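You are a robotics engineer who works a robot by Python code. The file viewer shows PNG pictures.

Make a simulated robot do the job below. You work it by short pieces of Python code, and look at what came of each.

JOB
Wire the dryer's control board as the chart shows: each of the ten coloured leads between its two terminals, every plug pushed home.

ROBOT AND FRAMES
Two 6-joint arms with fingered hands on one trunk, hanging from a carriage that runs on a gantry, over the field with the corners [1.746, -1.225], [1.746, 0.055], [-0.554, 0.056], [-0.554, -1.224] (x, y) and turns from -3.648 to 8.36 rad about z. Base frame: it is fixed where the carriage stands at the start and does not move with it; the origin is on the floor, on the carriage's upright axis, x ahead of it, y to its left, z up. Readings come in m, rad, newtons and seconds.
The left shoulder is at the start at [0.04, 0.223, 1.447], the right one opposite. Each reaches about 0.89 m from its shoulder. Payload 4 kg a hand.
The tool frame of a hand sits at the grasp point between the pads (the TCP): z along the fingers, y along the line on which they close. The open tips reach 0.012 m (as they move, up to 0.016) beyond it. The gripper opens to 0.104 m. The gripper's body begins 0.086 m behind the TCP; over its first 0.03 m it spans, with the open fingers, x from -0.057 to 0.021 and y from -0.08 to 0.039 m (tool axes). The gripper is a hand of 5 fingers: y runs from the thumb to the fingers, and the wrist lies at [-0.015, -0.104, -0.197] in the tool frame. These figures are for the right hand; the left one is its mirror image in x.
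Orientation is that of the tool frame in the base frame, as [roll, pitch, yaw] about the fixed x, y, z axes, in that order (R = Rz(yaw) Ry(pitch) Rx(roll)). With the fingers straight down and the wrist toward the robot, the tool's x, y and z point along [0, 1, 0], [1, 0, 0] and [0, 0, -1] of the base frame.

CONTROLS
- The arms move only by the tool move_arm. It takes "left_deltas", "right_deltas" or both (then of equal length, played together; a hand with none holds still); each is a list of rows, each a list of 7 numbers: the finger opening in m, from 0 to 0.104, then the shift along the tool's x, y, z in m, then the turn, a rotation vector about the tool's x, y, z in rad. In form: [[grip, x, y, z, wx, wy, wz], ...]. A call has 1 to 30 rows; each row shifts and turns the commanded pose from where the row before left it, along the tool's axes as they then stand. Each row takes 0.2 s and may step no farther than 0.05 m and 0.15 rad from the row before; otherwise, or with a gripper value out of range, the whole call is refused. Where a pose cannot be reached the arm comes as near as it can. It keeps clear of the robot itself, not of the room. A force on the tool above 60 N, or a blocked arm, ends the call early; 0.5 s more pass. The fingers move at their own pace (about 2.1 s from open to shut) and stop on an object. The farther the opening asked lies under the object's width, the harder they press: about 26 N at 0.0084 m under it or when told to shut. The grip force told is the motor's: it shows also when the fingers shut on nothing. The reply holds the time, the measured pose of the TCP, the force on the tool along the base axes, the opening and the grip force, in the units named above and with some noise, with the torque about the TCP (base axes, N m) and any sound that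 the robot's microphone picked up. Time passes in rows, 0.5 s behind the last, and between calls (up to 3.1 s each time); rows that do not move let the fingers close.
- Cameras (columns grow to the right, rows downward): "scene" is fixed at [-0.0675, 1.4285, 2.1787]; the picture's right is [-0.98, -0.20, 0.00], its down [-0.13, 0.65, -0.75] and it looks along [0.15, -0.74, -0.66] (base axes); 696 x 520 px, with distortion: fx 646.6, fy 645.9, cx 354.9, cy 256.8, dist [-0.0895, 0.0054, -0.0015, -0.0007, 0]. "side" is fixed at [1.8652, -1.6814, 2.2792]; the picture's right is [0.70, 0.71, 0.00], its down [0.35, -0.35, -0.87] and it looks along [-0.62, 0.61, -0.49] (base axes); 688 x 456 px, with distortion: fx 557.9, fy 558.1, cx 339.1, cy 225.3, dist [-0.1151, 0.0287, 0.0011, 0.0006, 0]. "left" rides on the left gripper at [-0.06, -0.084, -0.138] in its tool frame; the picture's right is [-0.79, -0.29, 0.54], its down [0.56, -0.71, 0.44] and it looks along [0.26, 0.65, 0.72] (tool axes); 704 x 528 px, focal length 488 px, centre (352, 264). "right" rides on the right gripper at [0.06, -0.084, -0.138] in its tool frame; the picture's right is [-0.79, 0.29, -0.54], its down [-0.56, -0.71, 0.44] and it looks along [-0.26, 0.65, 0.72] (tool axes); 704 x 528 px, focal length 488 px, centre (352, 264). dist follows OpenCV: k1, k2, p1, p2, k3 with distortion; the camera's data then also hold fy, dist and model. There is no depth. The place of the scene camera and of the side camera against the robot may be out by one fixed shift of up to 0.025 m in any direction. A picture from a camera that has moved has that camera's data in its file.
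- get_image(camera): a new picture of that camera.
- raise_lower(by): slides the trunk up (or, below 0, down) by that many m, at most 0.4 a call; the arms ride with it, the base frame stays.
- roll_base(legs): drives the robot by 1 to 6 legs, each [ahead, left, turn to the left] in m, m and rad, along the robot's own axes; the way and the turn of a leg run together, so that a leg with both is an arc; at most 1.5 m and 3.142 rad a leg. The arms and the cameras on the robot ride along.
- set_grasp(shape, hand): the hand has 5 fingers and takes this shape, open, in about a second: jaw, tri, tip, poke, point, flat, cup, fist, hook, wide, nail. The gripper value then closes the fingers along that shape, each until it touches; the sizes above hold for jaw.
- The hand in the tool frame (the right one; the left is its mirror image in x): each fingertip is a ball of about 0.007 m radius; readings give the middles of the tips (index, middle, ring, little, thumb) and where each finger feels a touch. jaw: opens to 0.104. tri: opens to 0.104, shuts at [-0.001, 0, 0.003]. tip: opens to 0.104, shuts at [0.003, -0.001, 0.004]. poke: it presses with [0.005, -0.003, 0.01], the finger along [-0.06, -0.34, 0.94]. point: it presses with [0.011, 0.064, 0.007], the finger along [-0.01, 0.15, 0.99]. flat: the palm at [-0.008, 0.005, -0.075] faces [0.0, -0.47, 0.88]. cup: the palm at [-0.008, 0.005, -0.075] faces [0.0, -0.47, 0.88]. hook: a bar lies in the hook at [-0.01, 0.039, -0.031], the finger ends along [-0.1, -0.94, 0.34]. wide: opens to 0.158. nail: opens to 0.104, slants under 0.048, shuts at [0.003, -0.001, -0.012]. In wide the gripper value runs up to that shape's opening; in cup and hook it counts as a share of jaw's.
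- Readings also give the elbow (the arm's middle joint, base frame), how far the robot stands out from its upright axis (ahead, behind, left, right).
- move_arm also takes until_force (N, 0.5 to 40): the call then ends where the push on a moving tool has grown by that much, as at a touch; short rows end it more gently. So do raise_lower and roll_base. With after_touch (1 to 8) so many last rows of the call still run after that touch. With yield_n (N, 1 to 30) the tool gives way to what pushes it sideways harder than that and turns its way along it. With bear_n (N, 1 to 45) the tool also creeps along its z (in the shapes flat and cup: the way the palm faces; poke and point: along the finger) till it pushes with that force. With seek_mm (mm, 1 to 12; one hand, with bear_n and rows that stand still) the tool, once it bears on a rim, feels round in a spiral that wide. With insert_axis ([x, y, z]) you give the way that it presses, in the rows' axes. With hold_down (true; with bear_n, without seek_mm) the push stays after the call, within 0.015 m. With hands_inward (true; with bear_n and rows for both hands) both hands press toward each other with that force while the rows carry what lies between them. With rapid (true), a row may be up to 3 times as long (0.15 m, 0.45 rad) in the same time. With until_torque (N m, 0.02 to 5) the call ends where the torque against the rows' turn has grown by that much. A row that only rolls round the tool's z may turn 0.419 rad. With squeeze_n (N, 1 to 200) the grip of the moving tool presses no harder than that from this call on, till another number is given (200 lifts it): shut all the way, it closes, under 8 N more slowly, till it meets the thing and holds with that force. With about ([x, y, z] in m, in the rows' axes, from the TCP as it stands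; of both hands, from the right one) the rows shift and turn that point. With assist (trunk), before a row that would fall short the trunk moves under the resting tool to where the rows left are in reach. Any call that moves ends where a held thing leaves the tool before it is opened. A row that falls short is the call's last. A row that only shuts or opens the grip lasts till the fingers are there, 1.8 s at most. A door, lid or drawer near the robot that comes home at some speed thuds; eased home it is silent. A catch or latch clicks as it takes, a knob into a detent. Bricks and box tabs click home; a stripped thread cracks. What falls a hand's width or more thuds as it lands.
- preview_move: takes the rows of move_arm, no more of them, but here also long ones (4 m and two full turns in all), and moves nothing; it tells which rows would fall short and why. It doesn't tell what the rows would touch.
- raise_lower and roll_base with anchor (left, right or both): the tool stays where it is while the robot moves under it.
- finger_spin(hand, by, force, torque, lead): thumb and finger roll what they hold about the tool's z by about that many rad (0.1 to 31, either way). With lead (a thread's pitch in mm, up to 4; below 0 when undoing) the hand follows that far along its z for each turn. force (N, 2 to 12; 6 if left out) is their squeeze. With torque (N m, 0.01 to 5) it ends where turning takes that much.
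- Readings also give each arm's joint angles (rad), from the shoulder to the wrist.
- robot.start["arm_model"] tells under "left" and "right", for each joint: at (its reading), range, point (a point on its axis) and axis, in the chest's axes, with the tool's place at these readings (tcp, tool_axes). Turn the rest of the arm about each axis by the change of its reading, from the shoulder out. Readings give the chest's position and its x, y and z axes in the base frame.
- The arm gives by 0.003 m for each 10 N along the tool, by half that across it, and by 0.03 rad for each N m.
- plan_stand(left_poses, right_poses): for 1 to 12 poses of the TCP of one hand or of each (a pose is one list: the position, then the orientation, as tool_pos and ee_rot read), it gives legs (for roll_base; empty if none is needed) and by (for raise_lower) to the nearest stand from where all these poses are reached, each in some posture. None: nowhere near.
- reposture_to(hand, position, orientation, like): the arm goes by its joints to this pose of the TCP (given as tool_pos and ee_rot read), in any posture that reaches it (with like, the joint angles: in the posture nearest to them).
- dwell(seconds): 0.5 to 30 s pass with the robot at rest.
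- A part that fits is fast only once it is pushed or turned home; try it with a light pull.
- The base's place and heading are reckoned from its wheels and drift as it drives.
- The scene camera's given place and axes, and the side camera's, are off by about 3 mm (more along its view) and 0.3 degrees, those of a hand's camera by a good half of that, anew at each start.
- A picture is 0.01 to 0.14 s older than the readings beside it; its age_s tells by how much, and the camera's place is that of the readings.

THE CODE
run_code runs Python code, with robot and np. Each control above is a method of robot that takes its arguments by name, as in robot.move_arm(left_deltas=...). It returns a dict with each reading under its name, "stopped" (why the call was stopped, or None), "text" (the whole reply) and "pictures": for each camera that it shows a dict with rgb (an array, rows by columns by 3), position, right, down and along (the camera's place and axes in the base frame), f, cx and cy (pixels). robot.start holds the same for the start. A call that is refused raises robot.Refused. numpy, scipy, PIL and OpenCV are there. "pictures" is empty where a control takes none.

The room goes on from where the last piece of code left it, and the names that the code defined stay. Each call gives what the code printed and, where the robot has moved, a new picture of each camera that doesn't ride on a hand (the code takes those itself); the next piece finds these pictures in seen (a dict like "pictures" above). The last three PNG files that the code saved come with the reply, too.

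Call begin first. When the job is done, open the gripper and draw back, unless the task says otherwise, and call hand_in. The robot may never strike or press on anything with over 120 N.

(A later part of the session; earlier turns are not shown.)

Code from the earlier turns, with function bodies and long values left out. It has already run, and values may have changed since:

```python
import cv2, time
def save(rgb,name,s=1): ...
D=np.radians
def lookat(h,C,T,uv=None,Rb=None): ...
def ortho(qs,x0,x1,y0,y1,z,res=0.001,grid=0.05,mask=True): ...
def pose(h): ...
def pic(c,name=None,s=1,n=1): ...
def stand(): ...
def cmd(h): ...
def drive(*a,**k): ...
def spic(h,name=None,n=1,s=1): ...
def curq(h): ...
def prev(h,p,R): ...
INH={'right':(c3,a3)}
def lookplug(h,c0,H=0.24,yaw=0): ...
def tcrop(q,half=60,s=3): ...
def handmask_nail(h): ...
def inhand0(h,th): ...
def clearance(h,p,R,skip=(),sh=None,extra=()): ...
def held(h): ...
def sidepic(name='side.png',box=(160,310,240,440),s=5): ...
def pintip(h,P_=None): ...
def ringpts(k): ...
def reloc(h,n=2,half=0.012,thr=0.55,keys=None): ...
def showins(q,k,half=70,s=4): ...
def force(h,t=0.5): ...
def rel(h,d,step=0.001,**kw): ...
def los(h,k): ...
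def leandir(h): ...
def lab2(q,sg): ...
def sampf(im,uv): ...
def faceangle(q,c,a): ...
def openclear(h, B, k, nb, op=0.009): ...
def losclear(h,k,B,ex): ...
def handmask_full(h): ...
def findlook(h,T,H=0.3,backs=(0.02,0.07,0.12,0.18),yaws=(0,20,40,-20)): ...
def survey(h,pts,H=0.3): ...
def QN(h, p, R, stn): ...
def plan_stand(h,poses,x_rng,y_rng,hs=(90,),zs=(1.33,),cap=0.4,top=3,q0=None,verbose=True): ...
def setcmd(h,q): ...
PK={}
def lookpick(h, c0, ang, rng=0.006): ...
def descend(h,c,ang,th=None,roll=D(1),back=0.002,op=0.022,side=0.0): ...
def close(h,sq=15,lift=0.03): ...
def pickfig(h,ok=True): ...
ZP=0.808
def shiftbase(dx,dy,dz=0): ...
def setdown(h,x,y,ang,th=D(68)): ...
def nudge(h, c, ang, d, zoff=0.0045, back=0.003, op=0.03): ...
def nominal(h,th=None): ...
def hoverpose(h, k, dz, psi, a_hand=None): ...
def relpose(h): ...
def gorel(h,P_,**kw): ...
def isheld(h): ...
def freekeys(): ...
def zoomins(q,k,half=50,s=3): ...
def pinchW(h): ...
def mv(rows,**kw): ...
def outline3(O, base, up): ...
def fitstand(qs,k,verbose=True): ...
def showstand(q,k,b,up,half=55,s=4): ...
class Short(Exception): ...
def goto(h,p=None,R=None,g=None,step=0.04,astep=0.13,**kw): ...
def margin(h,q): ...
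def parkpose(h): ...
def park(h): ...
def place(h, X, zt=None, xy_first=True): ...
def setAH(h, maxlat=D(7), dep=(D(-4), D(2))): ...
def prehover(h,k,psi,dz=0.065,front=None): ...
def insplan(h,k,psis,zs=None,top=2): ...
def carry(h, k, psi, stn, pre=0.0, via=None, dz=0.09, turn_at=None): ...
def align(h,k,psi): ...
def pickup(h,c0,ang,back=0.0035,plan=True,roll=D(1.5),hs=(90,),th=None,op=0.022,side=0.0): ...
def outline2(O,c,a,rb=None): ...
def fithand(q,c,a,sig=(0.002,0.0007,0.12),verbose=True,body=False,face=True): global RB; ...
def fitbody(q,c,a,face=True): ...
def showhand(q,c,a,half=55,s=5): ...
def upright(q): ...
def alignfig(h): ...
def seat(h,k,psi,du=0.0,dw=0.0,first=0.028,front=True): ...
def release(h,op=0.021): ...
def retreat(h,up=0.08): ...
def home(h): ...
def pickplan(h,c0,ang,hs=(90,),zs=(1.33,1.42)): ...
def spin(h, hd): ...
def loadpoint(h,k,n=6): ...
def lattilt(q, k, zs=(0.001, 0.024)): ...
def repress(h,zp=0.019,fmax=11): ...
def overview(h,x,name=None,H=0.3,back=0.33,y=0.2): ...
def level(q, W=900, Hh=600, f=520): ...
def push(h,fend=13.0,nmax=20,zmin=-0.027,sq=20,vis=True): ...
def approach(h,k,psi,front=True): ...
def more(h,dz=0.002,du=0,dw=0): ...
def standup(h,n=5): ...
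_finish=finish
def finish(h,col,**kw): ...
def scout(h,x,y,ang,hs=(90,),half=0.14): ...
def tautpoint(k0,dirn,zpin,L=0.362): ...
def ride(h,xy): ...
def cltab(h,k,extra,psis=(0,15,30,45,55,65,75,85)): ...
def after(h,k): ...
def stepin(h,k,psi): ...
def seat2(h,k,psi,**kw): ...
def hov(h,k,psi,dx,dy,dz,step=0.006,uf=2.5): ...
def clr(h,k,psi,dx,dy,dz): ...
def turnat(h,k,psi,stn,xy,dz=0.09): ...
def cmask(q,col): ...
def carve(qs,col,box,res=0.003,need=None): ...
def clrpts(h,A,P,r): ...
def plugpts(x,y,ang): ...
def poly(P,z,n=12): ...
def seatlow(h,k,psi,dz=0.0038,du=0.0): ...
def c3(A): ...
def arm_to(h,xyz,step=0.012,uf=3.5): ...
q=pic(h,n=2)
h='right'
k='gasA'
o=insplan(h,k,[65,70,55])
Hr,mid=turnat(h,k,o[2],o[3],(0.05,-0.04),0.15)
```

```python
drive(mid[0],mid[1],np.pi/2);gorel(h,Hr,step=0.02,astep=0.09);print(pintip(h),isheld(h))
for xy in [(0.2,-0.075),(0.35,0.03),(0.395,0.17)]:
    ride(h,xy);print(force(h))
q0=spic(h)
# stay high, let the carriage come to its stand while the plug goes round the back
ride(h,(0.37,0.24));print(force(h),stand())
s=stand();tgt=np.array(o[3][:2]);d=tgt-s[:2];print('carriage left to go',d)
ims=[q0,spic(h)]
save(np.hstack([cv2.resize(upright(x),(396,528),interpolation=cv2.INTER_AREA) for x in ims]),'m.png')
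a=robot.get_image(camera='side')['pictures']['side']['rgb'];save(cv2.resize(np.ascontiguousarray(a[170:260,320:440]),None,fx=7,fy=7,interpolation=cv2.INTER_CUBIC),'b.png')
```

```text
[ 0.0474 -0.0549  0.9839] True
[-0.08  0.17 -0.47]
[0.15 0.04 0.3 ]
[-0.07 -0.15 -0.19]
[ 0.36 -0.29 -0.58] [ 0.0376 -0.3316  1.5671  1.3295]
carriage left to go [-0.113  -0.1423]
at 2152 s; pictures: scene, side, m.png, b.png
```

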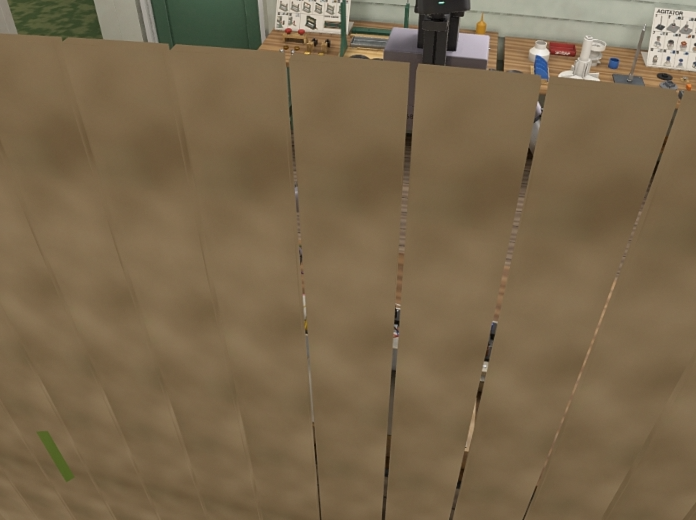

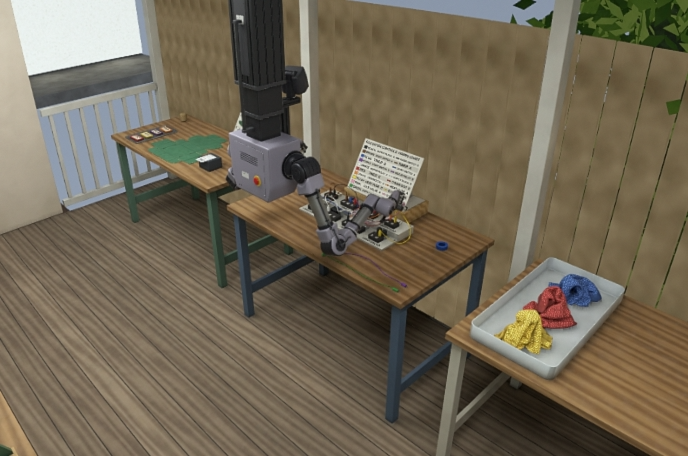

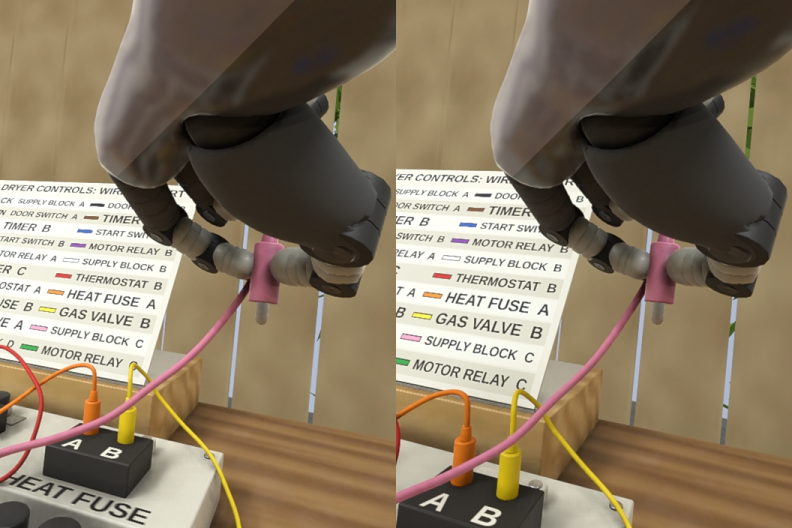

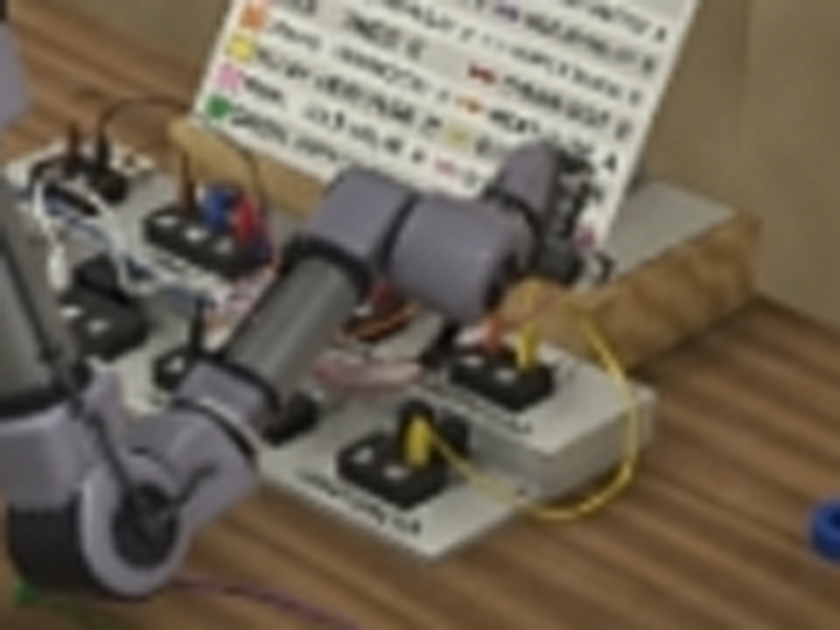

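```python
shiftbase(-0.11,0.0);arm_to(h,pintip(h,cmd(h))+[0,0,-0.04]);q1=spic(h)
shiftbase(0,-0.06);print(stand(),pintip(h));print(prev(h,*hoverpose(h,k,-0.014,D(o[2])))[:120])
q2=hov(h,k,o[2],0,0.0,0.05,step=0.008,uf=3.5)
q=reloc(h,half=0.015,keys=['gasA','supD']);INH[h]=fithand(q,*INH[h]);setAH(h);PK['qa']=q
q3=hov(h,k,o[2],0,0.0,0.028,step=0.006,uf=3.5)
save(np.hstack([upright(x)[150:] for x in (q1,q2,q3)]),'m.png')
```

```text
[-0.0714 -0.3918  1.569   1.3295] [0.259  0.1779 0.943 ]
every row is in reach
register ['gasA', 'supD'] corr mm/mrad [-0.7 -0.7  1.8  1.8] maxres 0.12
  reloc vs cmd mm [ 0.8 -0.1  1.1] [-3.  4. -4.]
  inhand ang [-0.5  0.1] score 3.41 face 1.4 rb 6.23 c [ 7.  -4.2 -9.5] a [ 0.875 -0.261  0.407]
  lean in hand lat,depth [-0.6  4. ]
at 2164 s; pictures: scene, side, m.png
```

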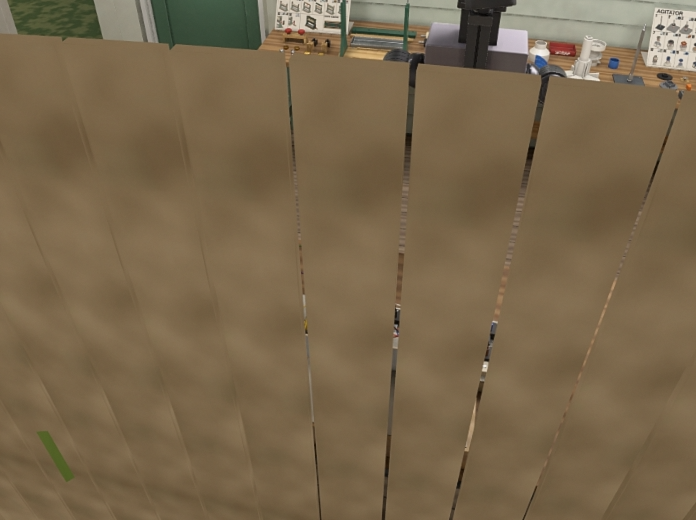

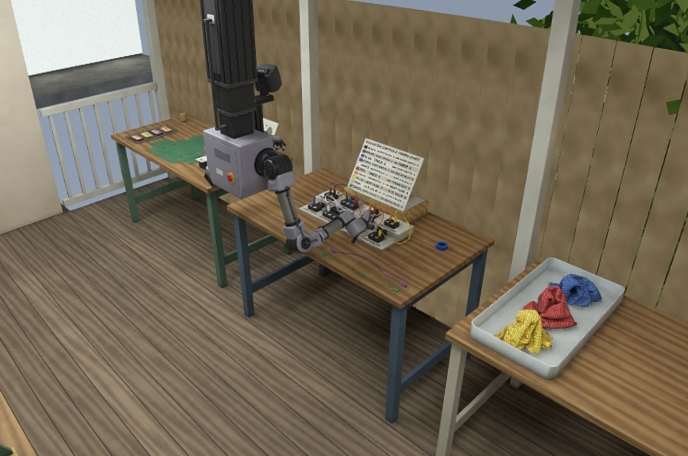

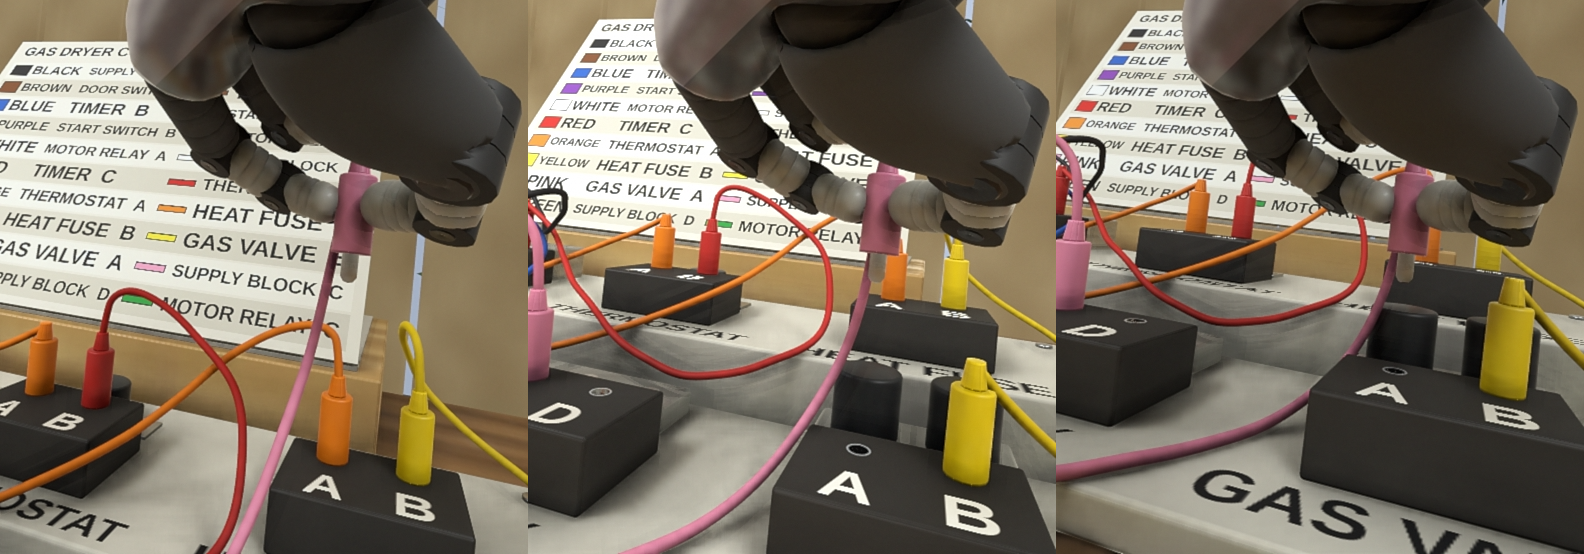

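```python
reloc(h,keys=freekeys());seat2(h,k,o[2])
```

```text
register ['gasA', 'supD'] corr mm/mrad [ 1.3  0.8 -0.1 -0.2] maxres 0.02
  reloc vs cmd mm [-1.7 -0.9 -0.4] [ 1. -0.  5.]
  clearance [(3, 'thumb', 'plug_gasB'), (8, 'tips', 'gas'), (16, 'cam', 'table'), (16, 'index', 'gas')]
register ['gasA', 'supD'] corr mm/mrad [-1.4 -0.8 -0.4 -0.6] maxres 0.13
  reloc vs cmd mm [0.6 0.9 1.5] [-0. -1.  4.]
  inhand ang [1.2 0. ] score 2.94 face 2.6 rb 6.45 c [ 7.  -4.3 -9.5] a [ 0.884 -0.262  0.388]
  seat force u,w,z [-0.2  0.2  3.3] F0 [ 0.09  0.14 -0.29] tilt u,w deg [-10.2  -2.3] slip -1.4 tip [-2.  -0.6 -5.1]
at 2170 s; pictures: scene, side, m.png
```

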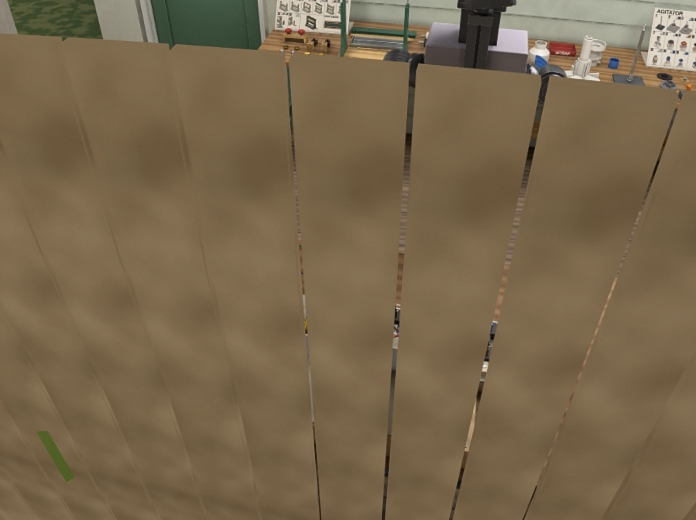

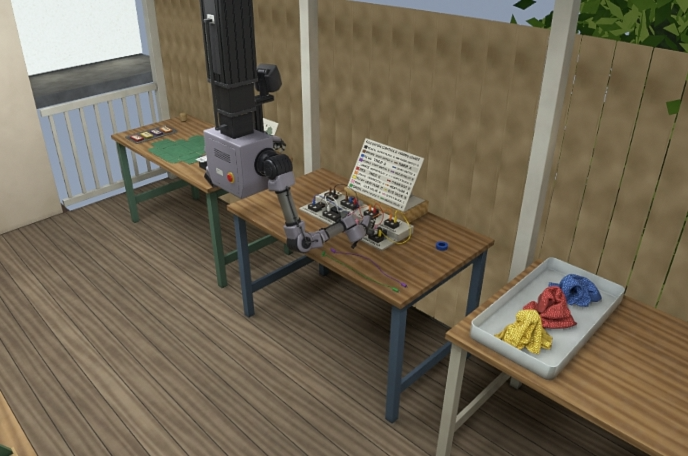

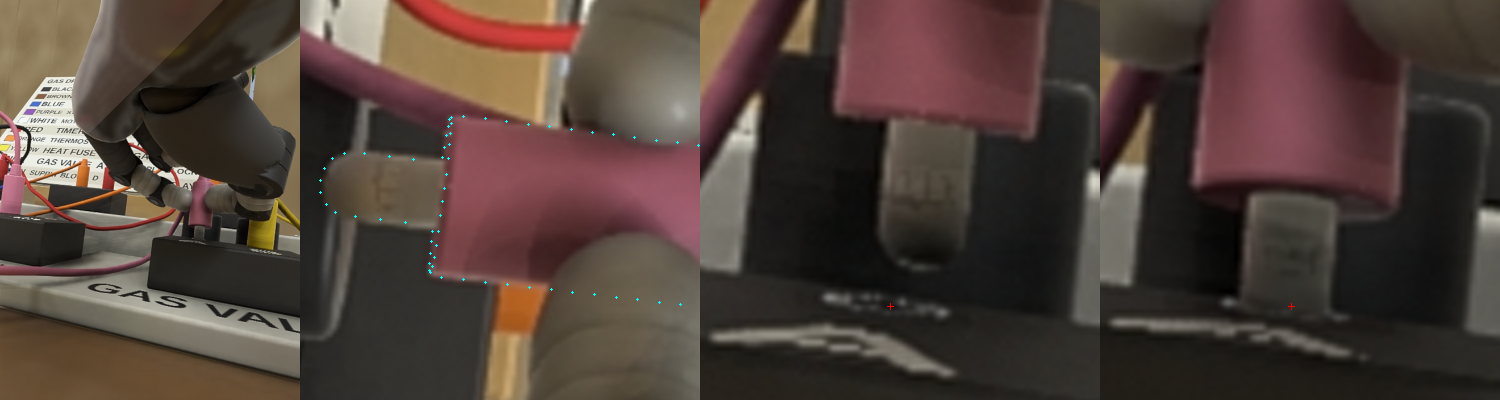

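```python
q=pic(h,n=2);INH[h]=fitbody(q,*fitbody(q,*INH[h]))
standup(h,n=7);_finish(h,'pink')
```

```text
standup t(-11,-1) F(-0.6,1.1,3.1) | t(-9,3) F(0.8,0.6,4.1) | t(-5,1) F(1.4,-0.1,2.7) | t(-3,1) F(1.9,0.3,4.0) | t(-2,1) F(2.2,-0.1,4.6) | t(-2,-1) F(2.3,0.3,4.5) | t(-1,-0) F(2.3,-1.0,2.8)
d5.2 F(2,-1,5.9) t(-1,-0) | d5.1 F(3,0,6.1) t(2,-1) | d6.2 F(1,-0,8.6) t(2,-0) | d6.3 F(1,-1,9.9) t(-1,-0) | d6.1 F(2,0,11.4) t(-1,0) | d10.2 F(3,-0,10.9) t(-1,1) | d11.5 F(1,0,10.1) t(0,1) | d11.7 F(1,-0,12.2) t(0,2) | d12.4 F(2,-1,15.5) t(0,2)
  side lean 2.3
at 2195 s; pictures: scene, side, m.png
```

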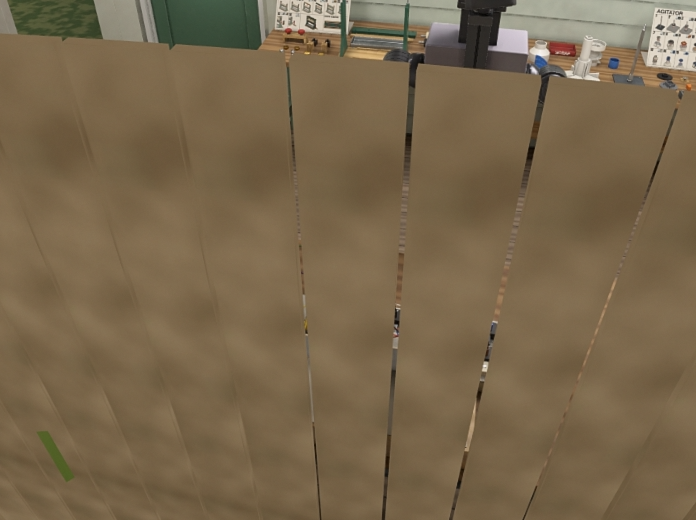

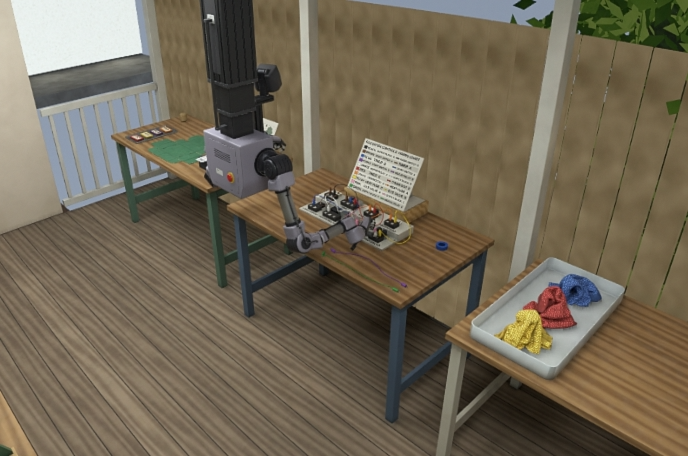

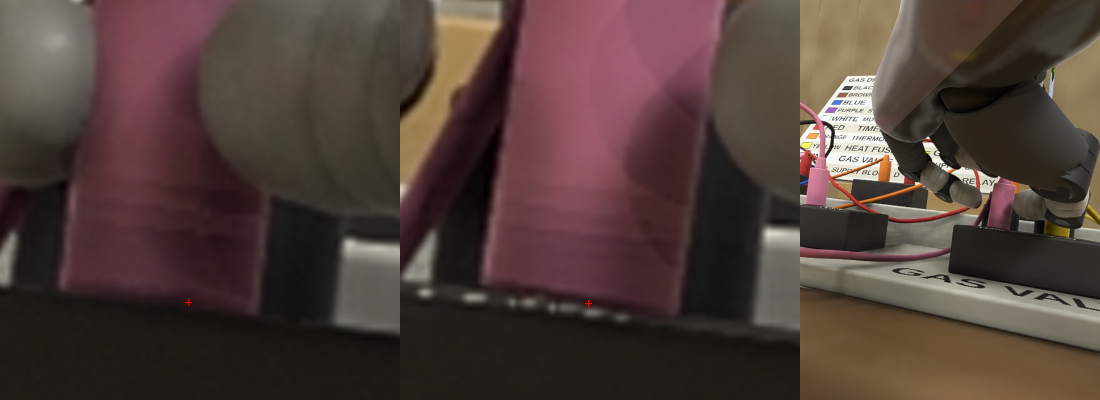

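```python
after(h,k)
drive(-0.1,-0.62)
V=survey('right',[(0.0,0.12),(0.17,0.1),(0.2,-0.06),(0.4,-0.05),(0.58,-0.06)],0.3)
save(ortho(V,-0.15,0.72,-0.17,0.26,ZP,res=0.0006),'m.png')
```

```text
gasA base mm [-0.5 -0.2 -1. ] lean x,y deg [ 1.9 -3.3] 3.33
at 2224 s; pictures: scene, side, a.png, m.png
```

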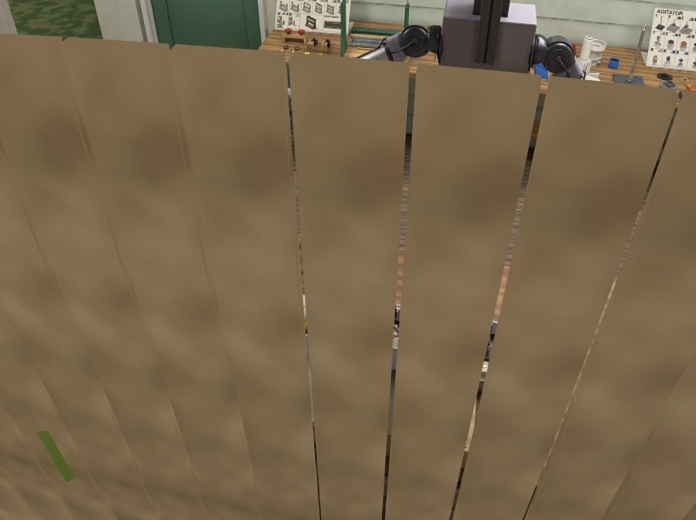

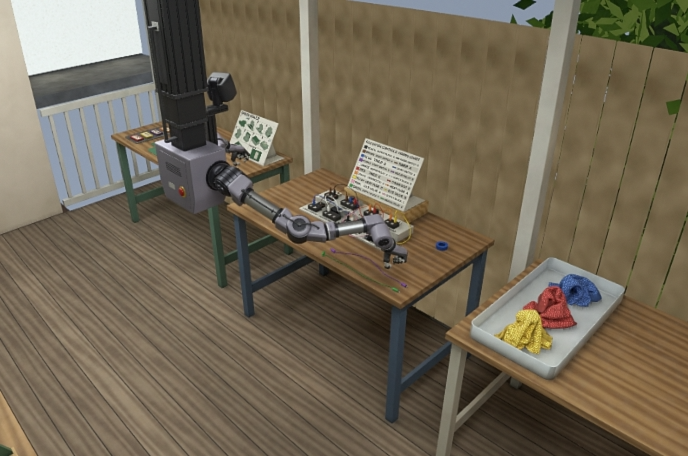

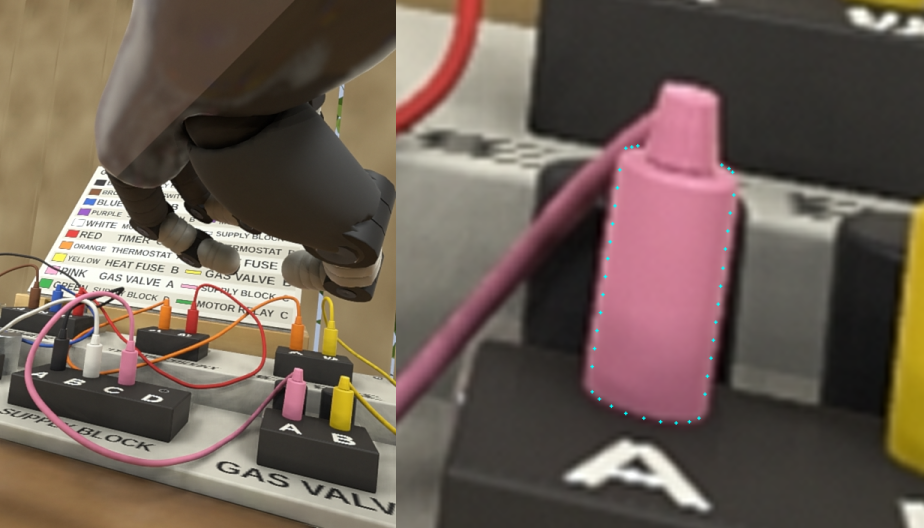

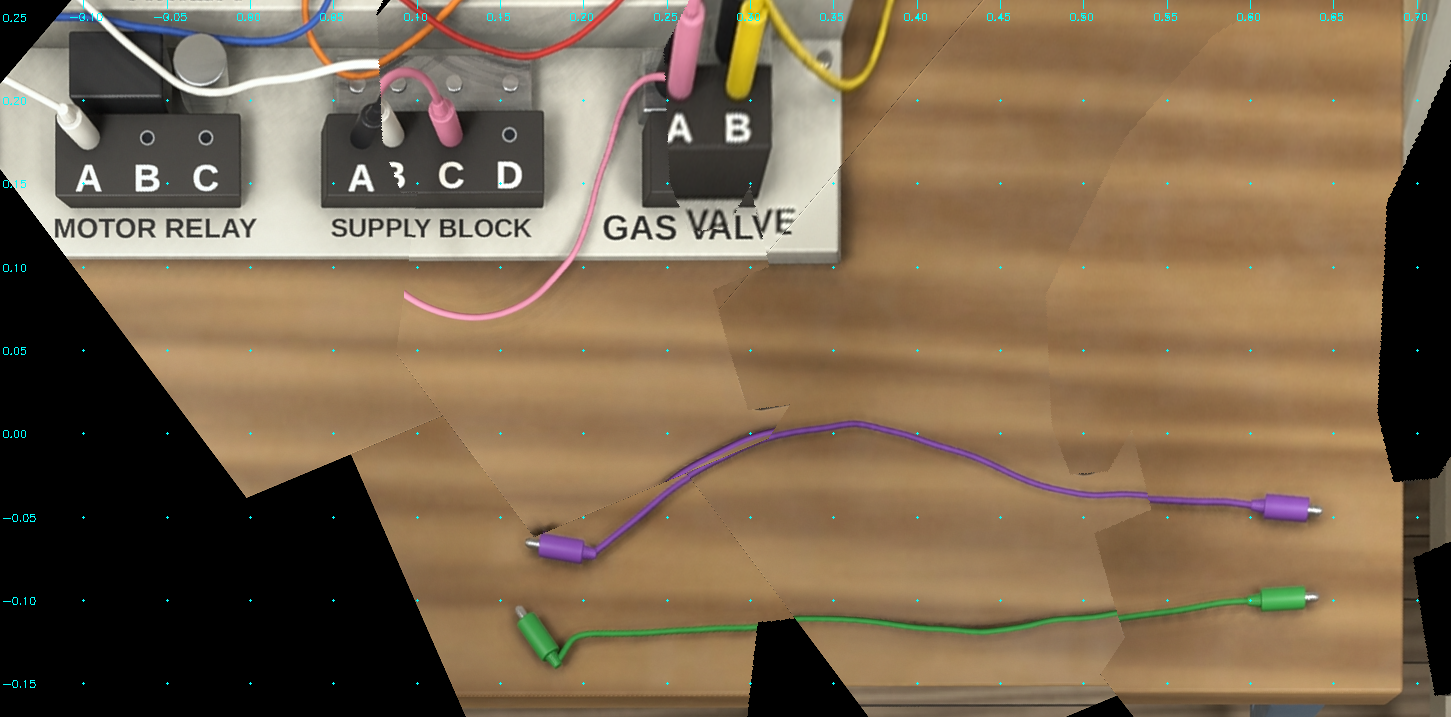

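```python
park('right')
h='left';k='motorB'
pickup(h,(0.622,-0.045),D(-3),op=0.020,th=D(63),side=0.001)
```

```text
Traceback (most recent call last):
  File "code197", line 1, in <module>
    park('right')
    ~~~~^^^^^^^^^
  File "code65", line 20, in park
    goto(h,*parkpose(h))
    ~~~~^^^^^^^^^^^^^^^^
  File "code65", line 8, in goto
    if 'every' not in t: raise Short(t)
                         ^^^^^^^^^^^^^^
Short: right hand would fall short: row 2, 3, 4, 5 (row 2: the arm can't take that pose from this posture; short by 0.06 m and 0.035 rad; another posture of the arm reaches the last pose; with assist the robot looks for a place from which the rows are in reach)
at 2226 s; pictures: scene, side
```

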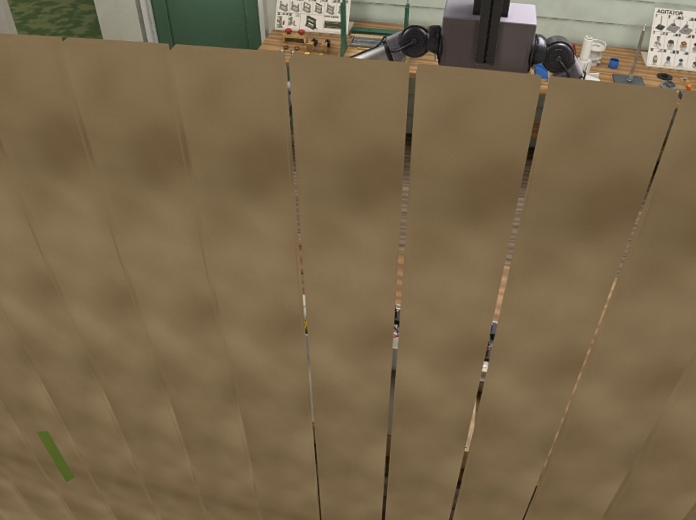

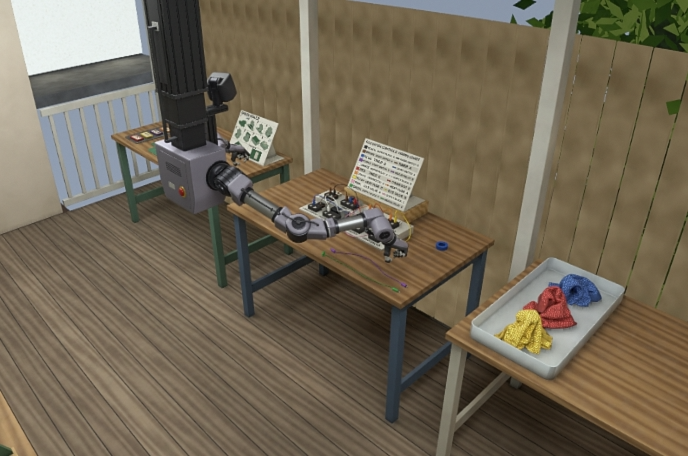

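```python
print(curq('right').round(2),pose('right')[0],stand());print(QN('right',0,0,0))
for v in V[::-1][1:4]:
    print(v['tool'][0].round(2),prev('right',*v['tool'])[:150])
```

```text
[ 0.4   1.11  0.    0.99  1.3  -1.14 -0.58] [ 0.6422 -0.1592  0.999 ] [-0.1    -0.618   1.5757  1.3306]
[ 0.1   0.45  0.    1.7   0.4  -1.    0.  ]
[ 0.46 -0.08  0.95] every row is in reach
[ 0.26 -0.18  0.96] right hand would fall short: row 2, 3, 4, 5 (row 2: the arm can't take that pose from this posture; short by 0.036 m and 0.035 rad; another posture of
[0.23 0.06 0.95] every row is in reach
at 2226 s; pictures: scene, side
```

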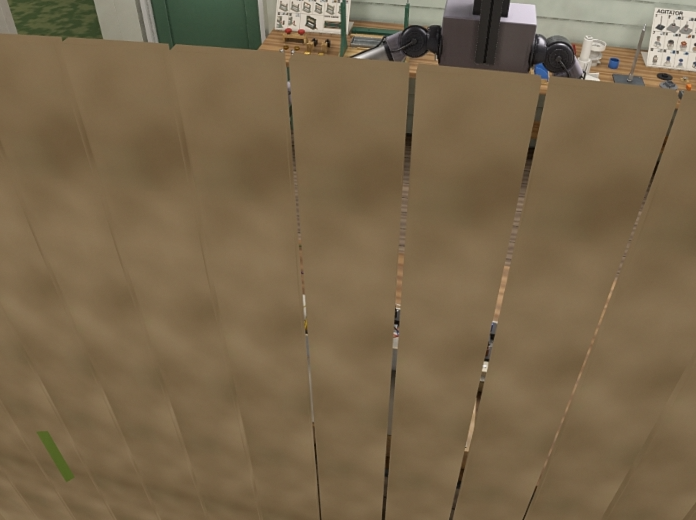

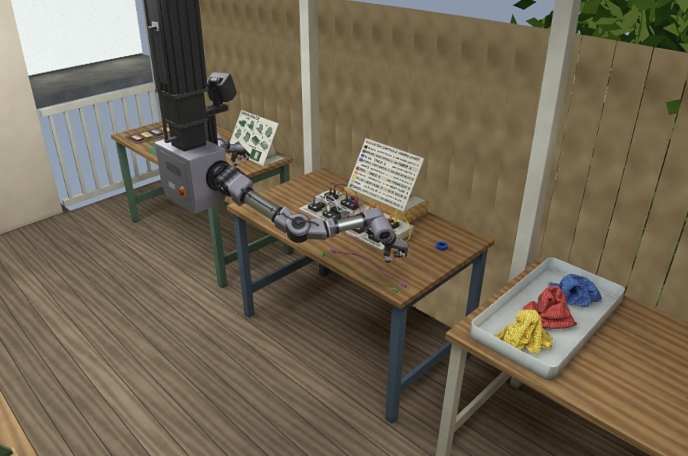

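```python
p_,R_=V[-2]['tool'];goto('right',p_+[0,0,0.02],R_);goto('right',[0.32,-0.06,1.0],R_);park('right');print(curq('right').round(2))
h='left';k='motorB'
pickup(h,(0.622,-0.045),D(-3),op=0.020,th=D(63),side=0.001)
```

```text
[ 0.16  0.62  0.    2.29  0.47 -1.49  0.4 ]
  stand [ 0.93 -0.65  1.57  1.33] margin 0.4 q [ 0.38  0.23  0.    1.16  0.61 -0.95  0.15]
  stand [ 1.   -0.65  1.57  1.33] margin 0.53 q [ 0.45  0.36  0.    1.01  0.8  -0.94  0.01]
plug [ 0.6195 -0.0468  0.808 ] -4.1 6.8
STOPPED: stopped in row 11 (left hand): the force on the tool changed by as much as was asked; the commanded pose now lies on the row's line, as far along as the tool got
  F [0.0, -0.4, 1.9] w 0.0203 gf 0.0 tips [-0.0069, 0.0164, -0.0125] [-0.0009, -0.0182, -0.0135] [('left_touch', [None, None, None, None, [0.0042, -0.012, -0.0067]])]
  tips z 0.8077 0.808
  F [-0.1, -0.9, 3.1] w 0.0082 gf 15.4 tips [-0.0069, 0.0085, -0.0137] [-0.0002, -0.0131, -0.014] [('left_touch', [[-0.0052, 0.0043, -0.0124], None, None, None, [0.0001, -0.0075, -0.011]])]
  F [0.3, 0.1, 0.4] w 0.0069 gf 7.1 tips [-0.0073, 0.0084, -0.0116] [0.0008, -0.0134, -0.0133] [('left_touch', [[-0.0046, 0.0045, -0.0112], None, None, None, [-0.0003, -0.0082, -0.0119]])]
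  inhand ang [-0.4 -6. ] score 3.15 face 1.2 rb 6.23 c [-4.6 -4.1 -9.1] a [-0.831 -0.338  0.442]
at 2252 s; pictures: scene, side, m.png
```

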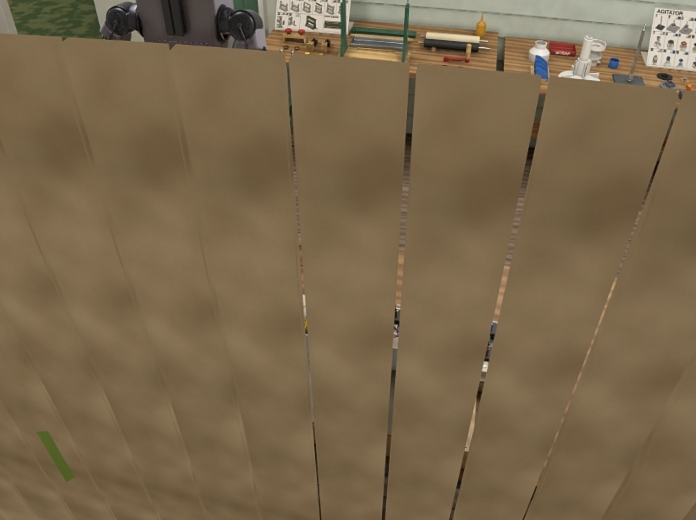

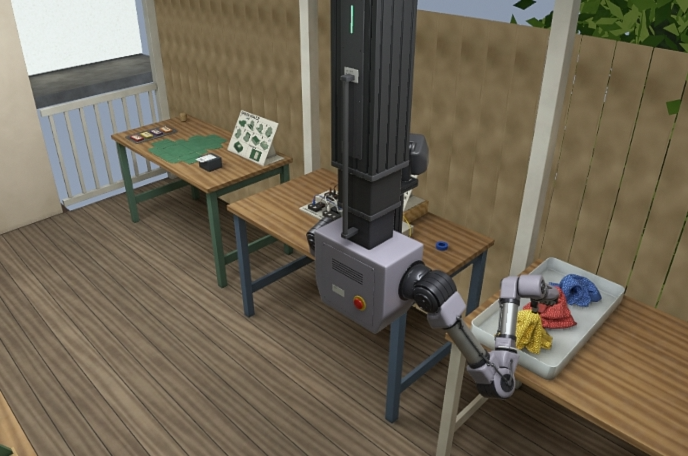

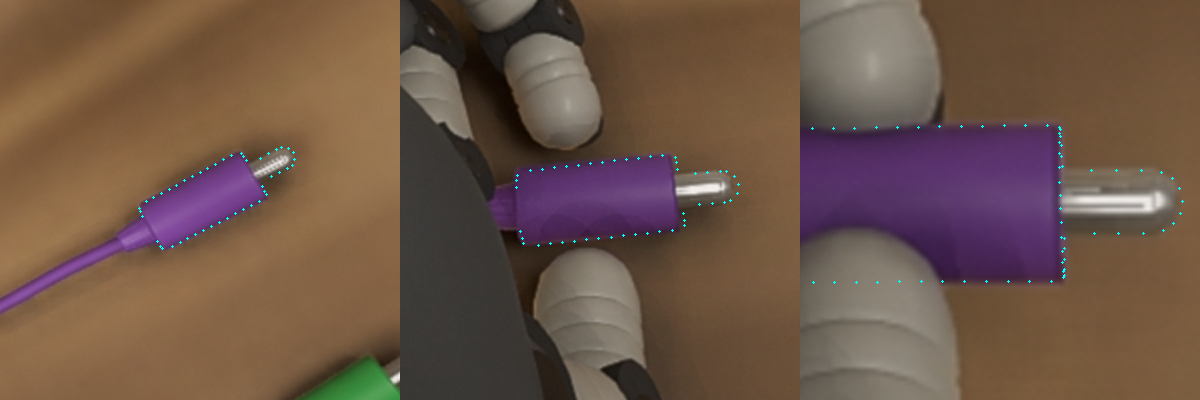

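```python
def sidecrop(y0=150,y1=310,x0=220,x1=460,s=3):
    a=robot.get_image(camera='side')['pictures']['side']['rgb'];return cv2.resize(np.ascontiguousarray(a[y0:y1,x0:x1]),None,fx=s,fy=s,interpolation=cv2.INTER_CUBIC)
ride(h,(0.55,-0.03));rel(h,[0,0,0.13],step=0.02);print(pintip(h),isheld(h))
ims=[]
for xy in [(0.25,0.01),(0.0,0.03),(-0.12,0.07),(-0.22,0.07)]:
    ride(h,xy);ims.append(sidecrop())
q=spic(h);c_,a_=fithand(q,*INH[h])
save(np.vstack([np.hstack(ims[:2]),np.hstack(ims[2:])]),'m.png')
```

```text
[ 0.5488 -0.0305  1.0431] True
  inhand ang [-2.9 -0.5] score 3.26 face 4.3 rb 6.18 c [-4.7 -4.  -8.8] a [-0.849 -0.35   0.396]
at 2269 s; pictures: scene, side, m.png
```

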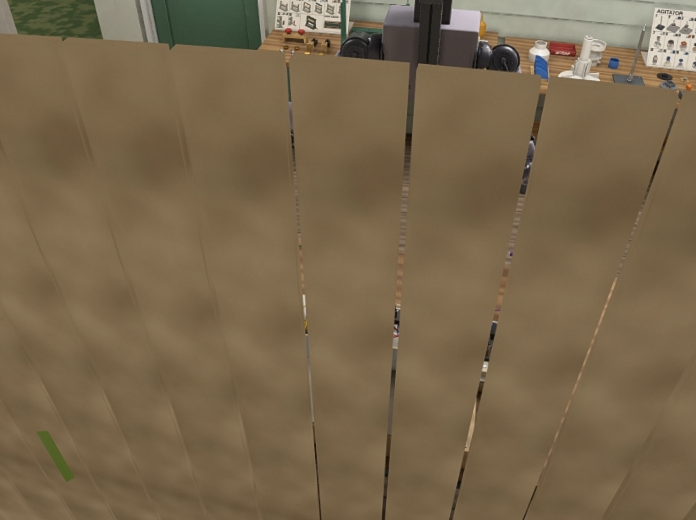

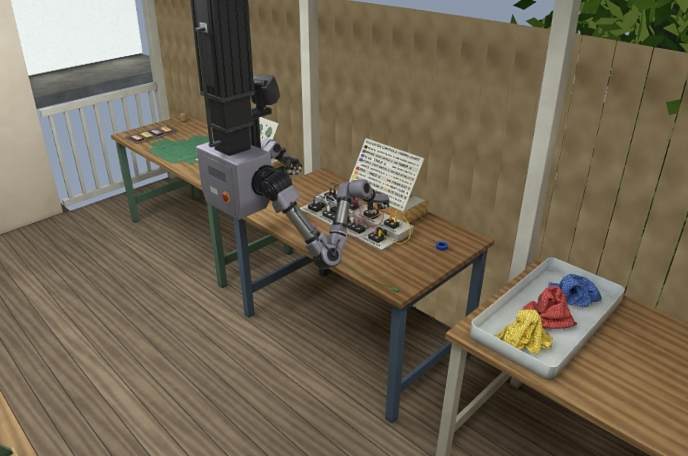

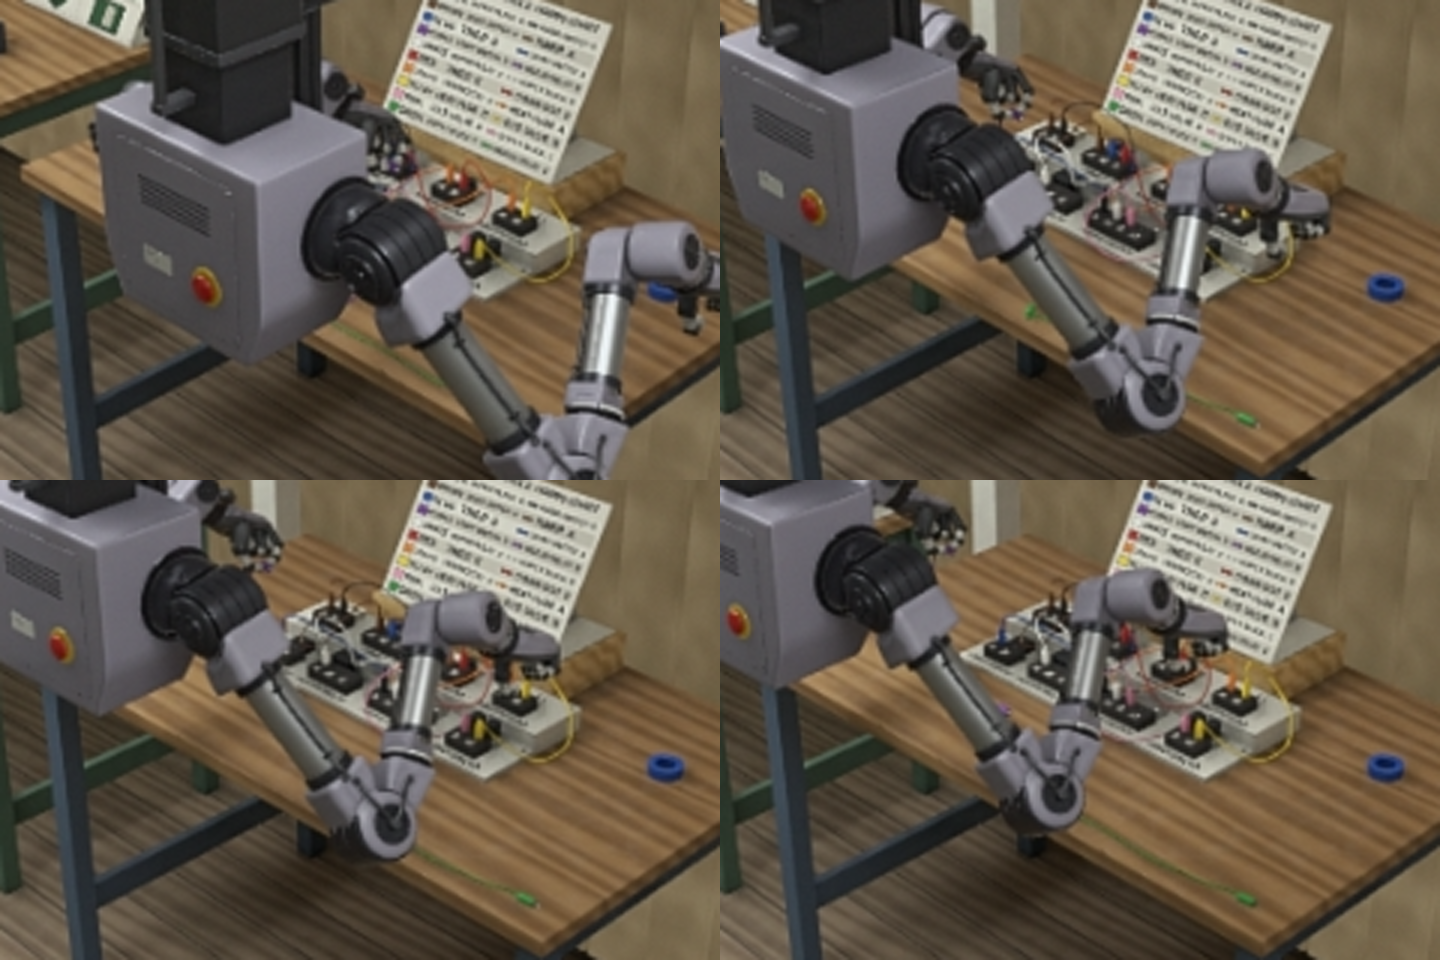

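```python
ql=spic('left');qr=spic('right')
save(np.hstack([ql['rgb'],qr['rgb']]),'a.png')
save(ortho([ql,qr],-0.35,0.3,-0.17,0.2,ZP,res=0.0006),'m.png')
```

```text
at 2270 s; pictures: scene, side, a.png, m.png
```

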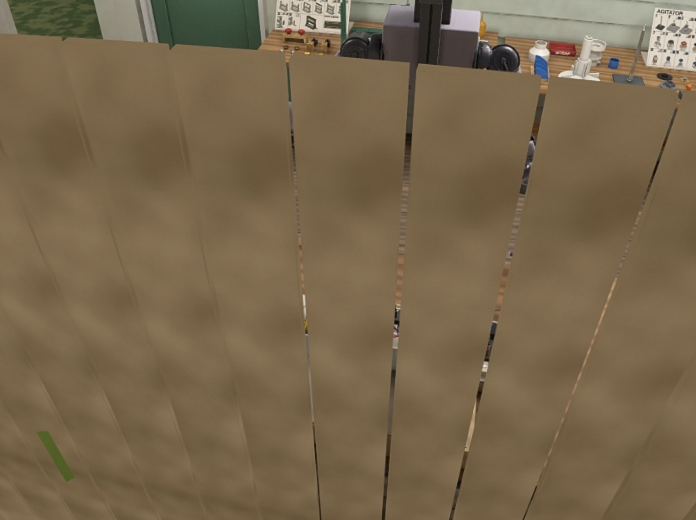

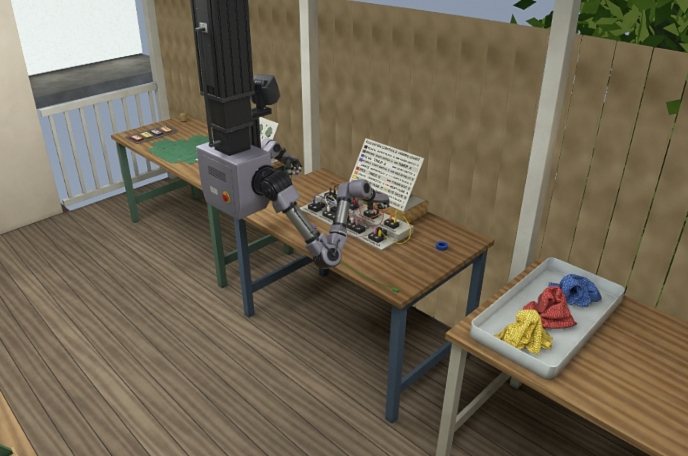

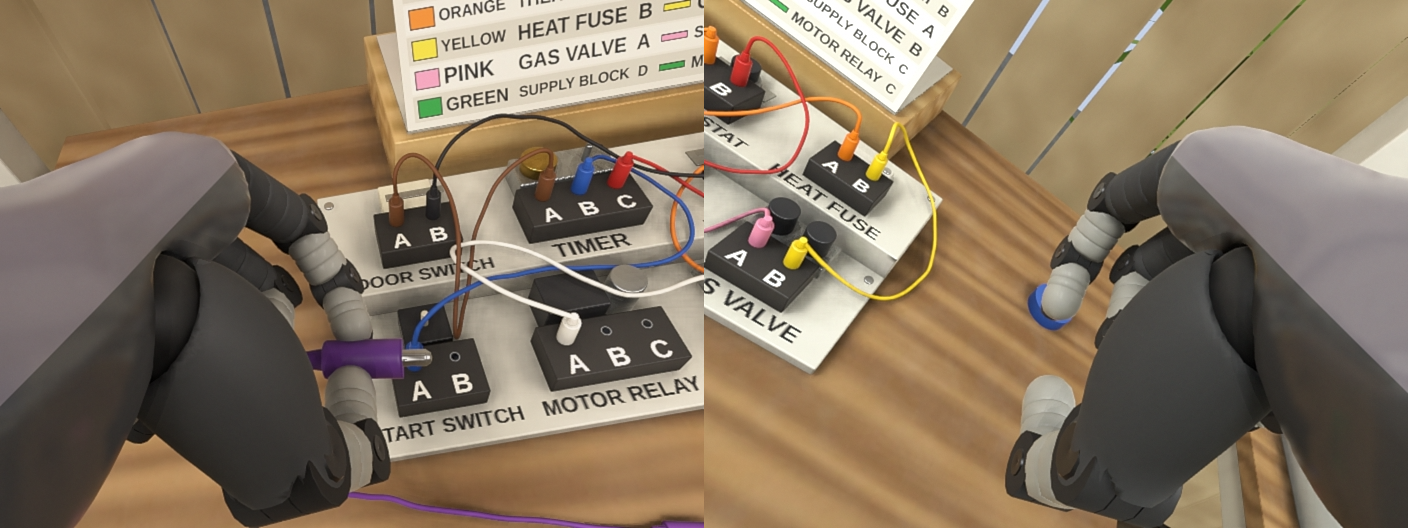

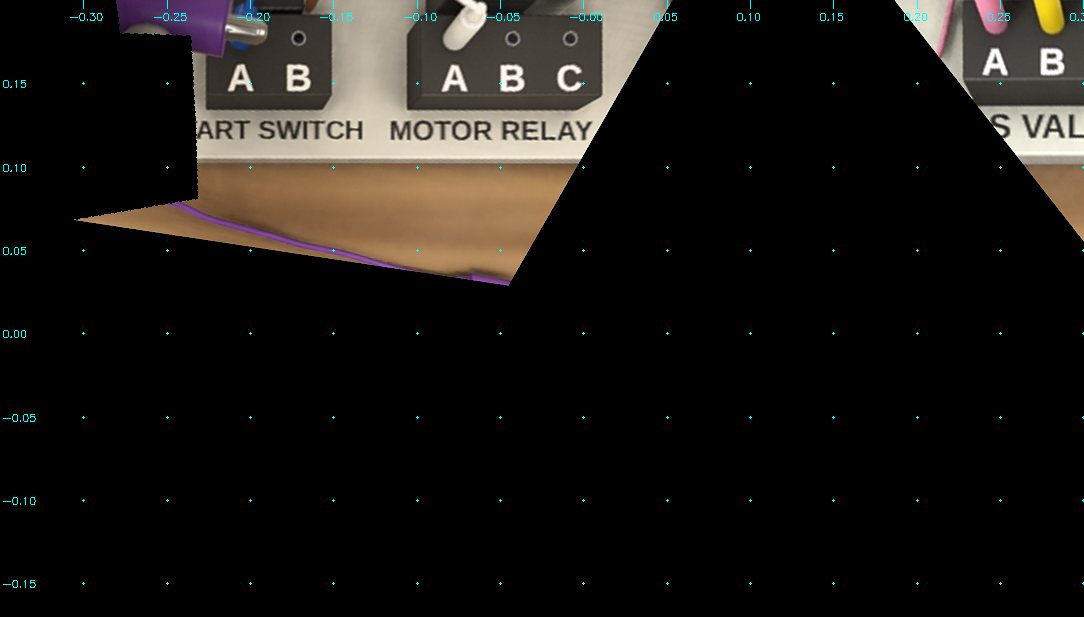

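```python
for xy in [(-0.225,-0.115),(-0.32,-0.12),(-0.365,-0.045)]: ride(h,xy)
B=lookat('right',np.array([0.05,-0.22,1.12]),np.array([-0.2,-0.05,0.81]),uv=(150,250));t=prev('right',*B);print(t[:80],B[0])
if 'every' in t:
    goto('right',*B,until_force=5);qr=spic('right');save(ortho([qr],-0.45,0.1,-0.17,0.2,ZP,res=0.0006,grid=0.05),'m.png');park('right')
```

```text
right hand would fall short: row 4 (row 4: the arm would meet the robot's body;  [ 0.0186 -0.136   0.9728]
at 2277 s; pictures: scene, side
```

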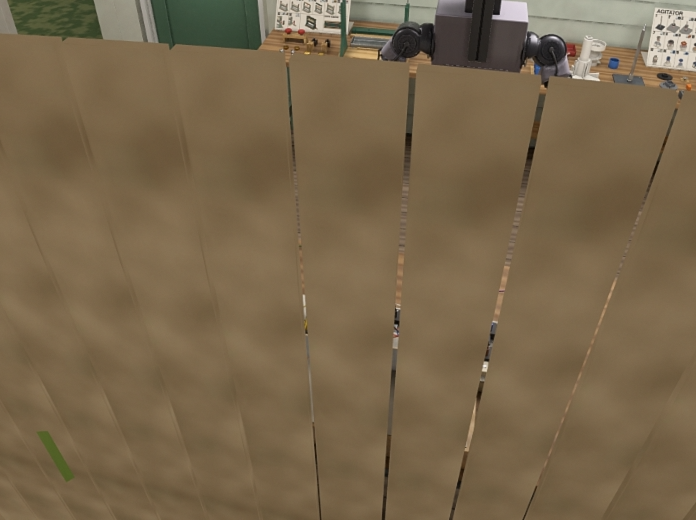

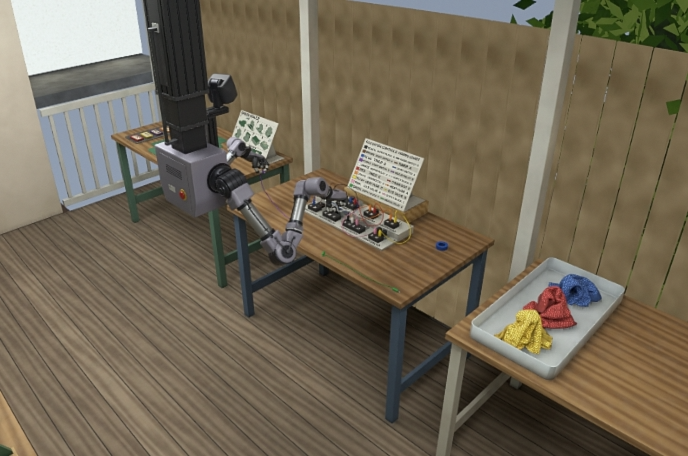

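```python
ride(h,(-0.31,-0.03));ql=spic(h)
o=insplan(h,k,[65,70,55])
Hr,mid=turnat(h,k,o[2],o[3],(-0.29,0.0),0.12)
save(ortho([ql],-0.45,0.1,-0.17,0.2,ZP,res=0.0006,grid=0.05),'m.png')
```

```text
psi -65 stand [ 0.27 -0.47  1.57  1.33] margin 0.23 q [ 0.21  0.21  0.    1.34  1.11 -0.36 -2.01]
  psi -65 stand [ 0.27 -0.53  1.57  1.33] margin 0.23 q [ 0.44  0.2   0.    1.03  1.33 -0.37 -2.27]
stand for turn [ 0.0397 -0.5824] hand then at [-0.2709  0.0128]
at 2280 s; pictures: scene, side, m.png
```

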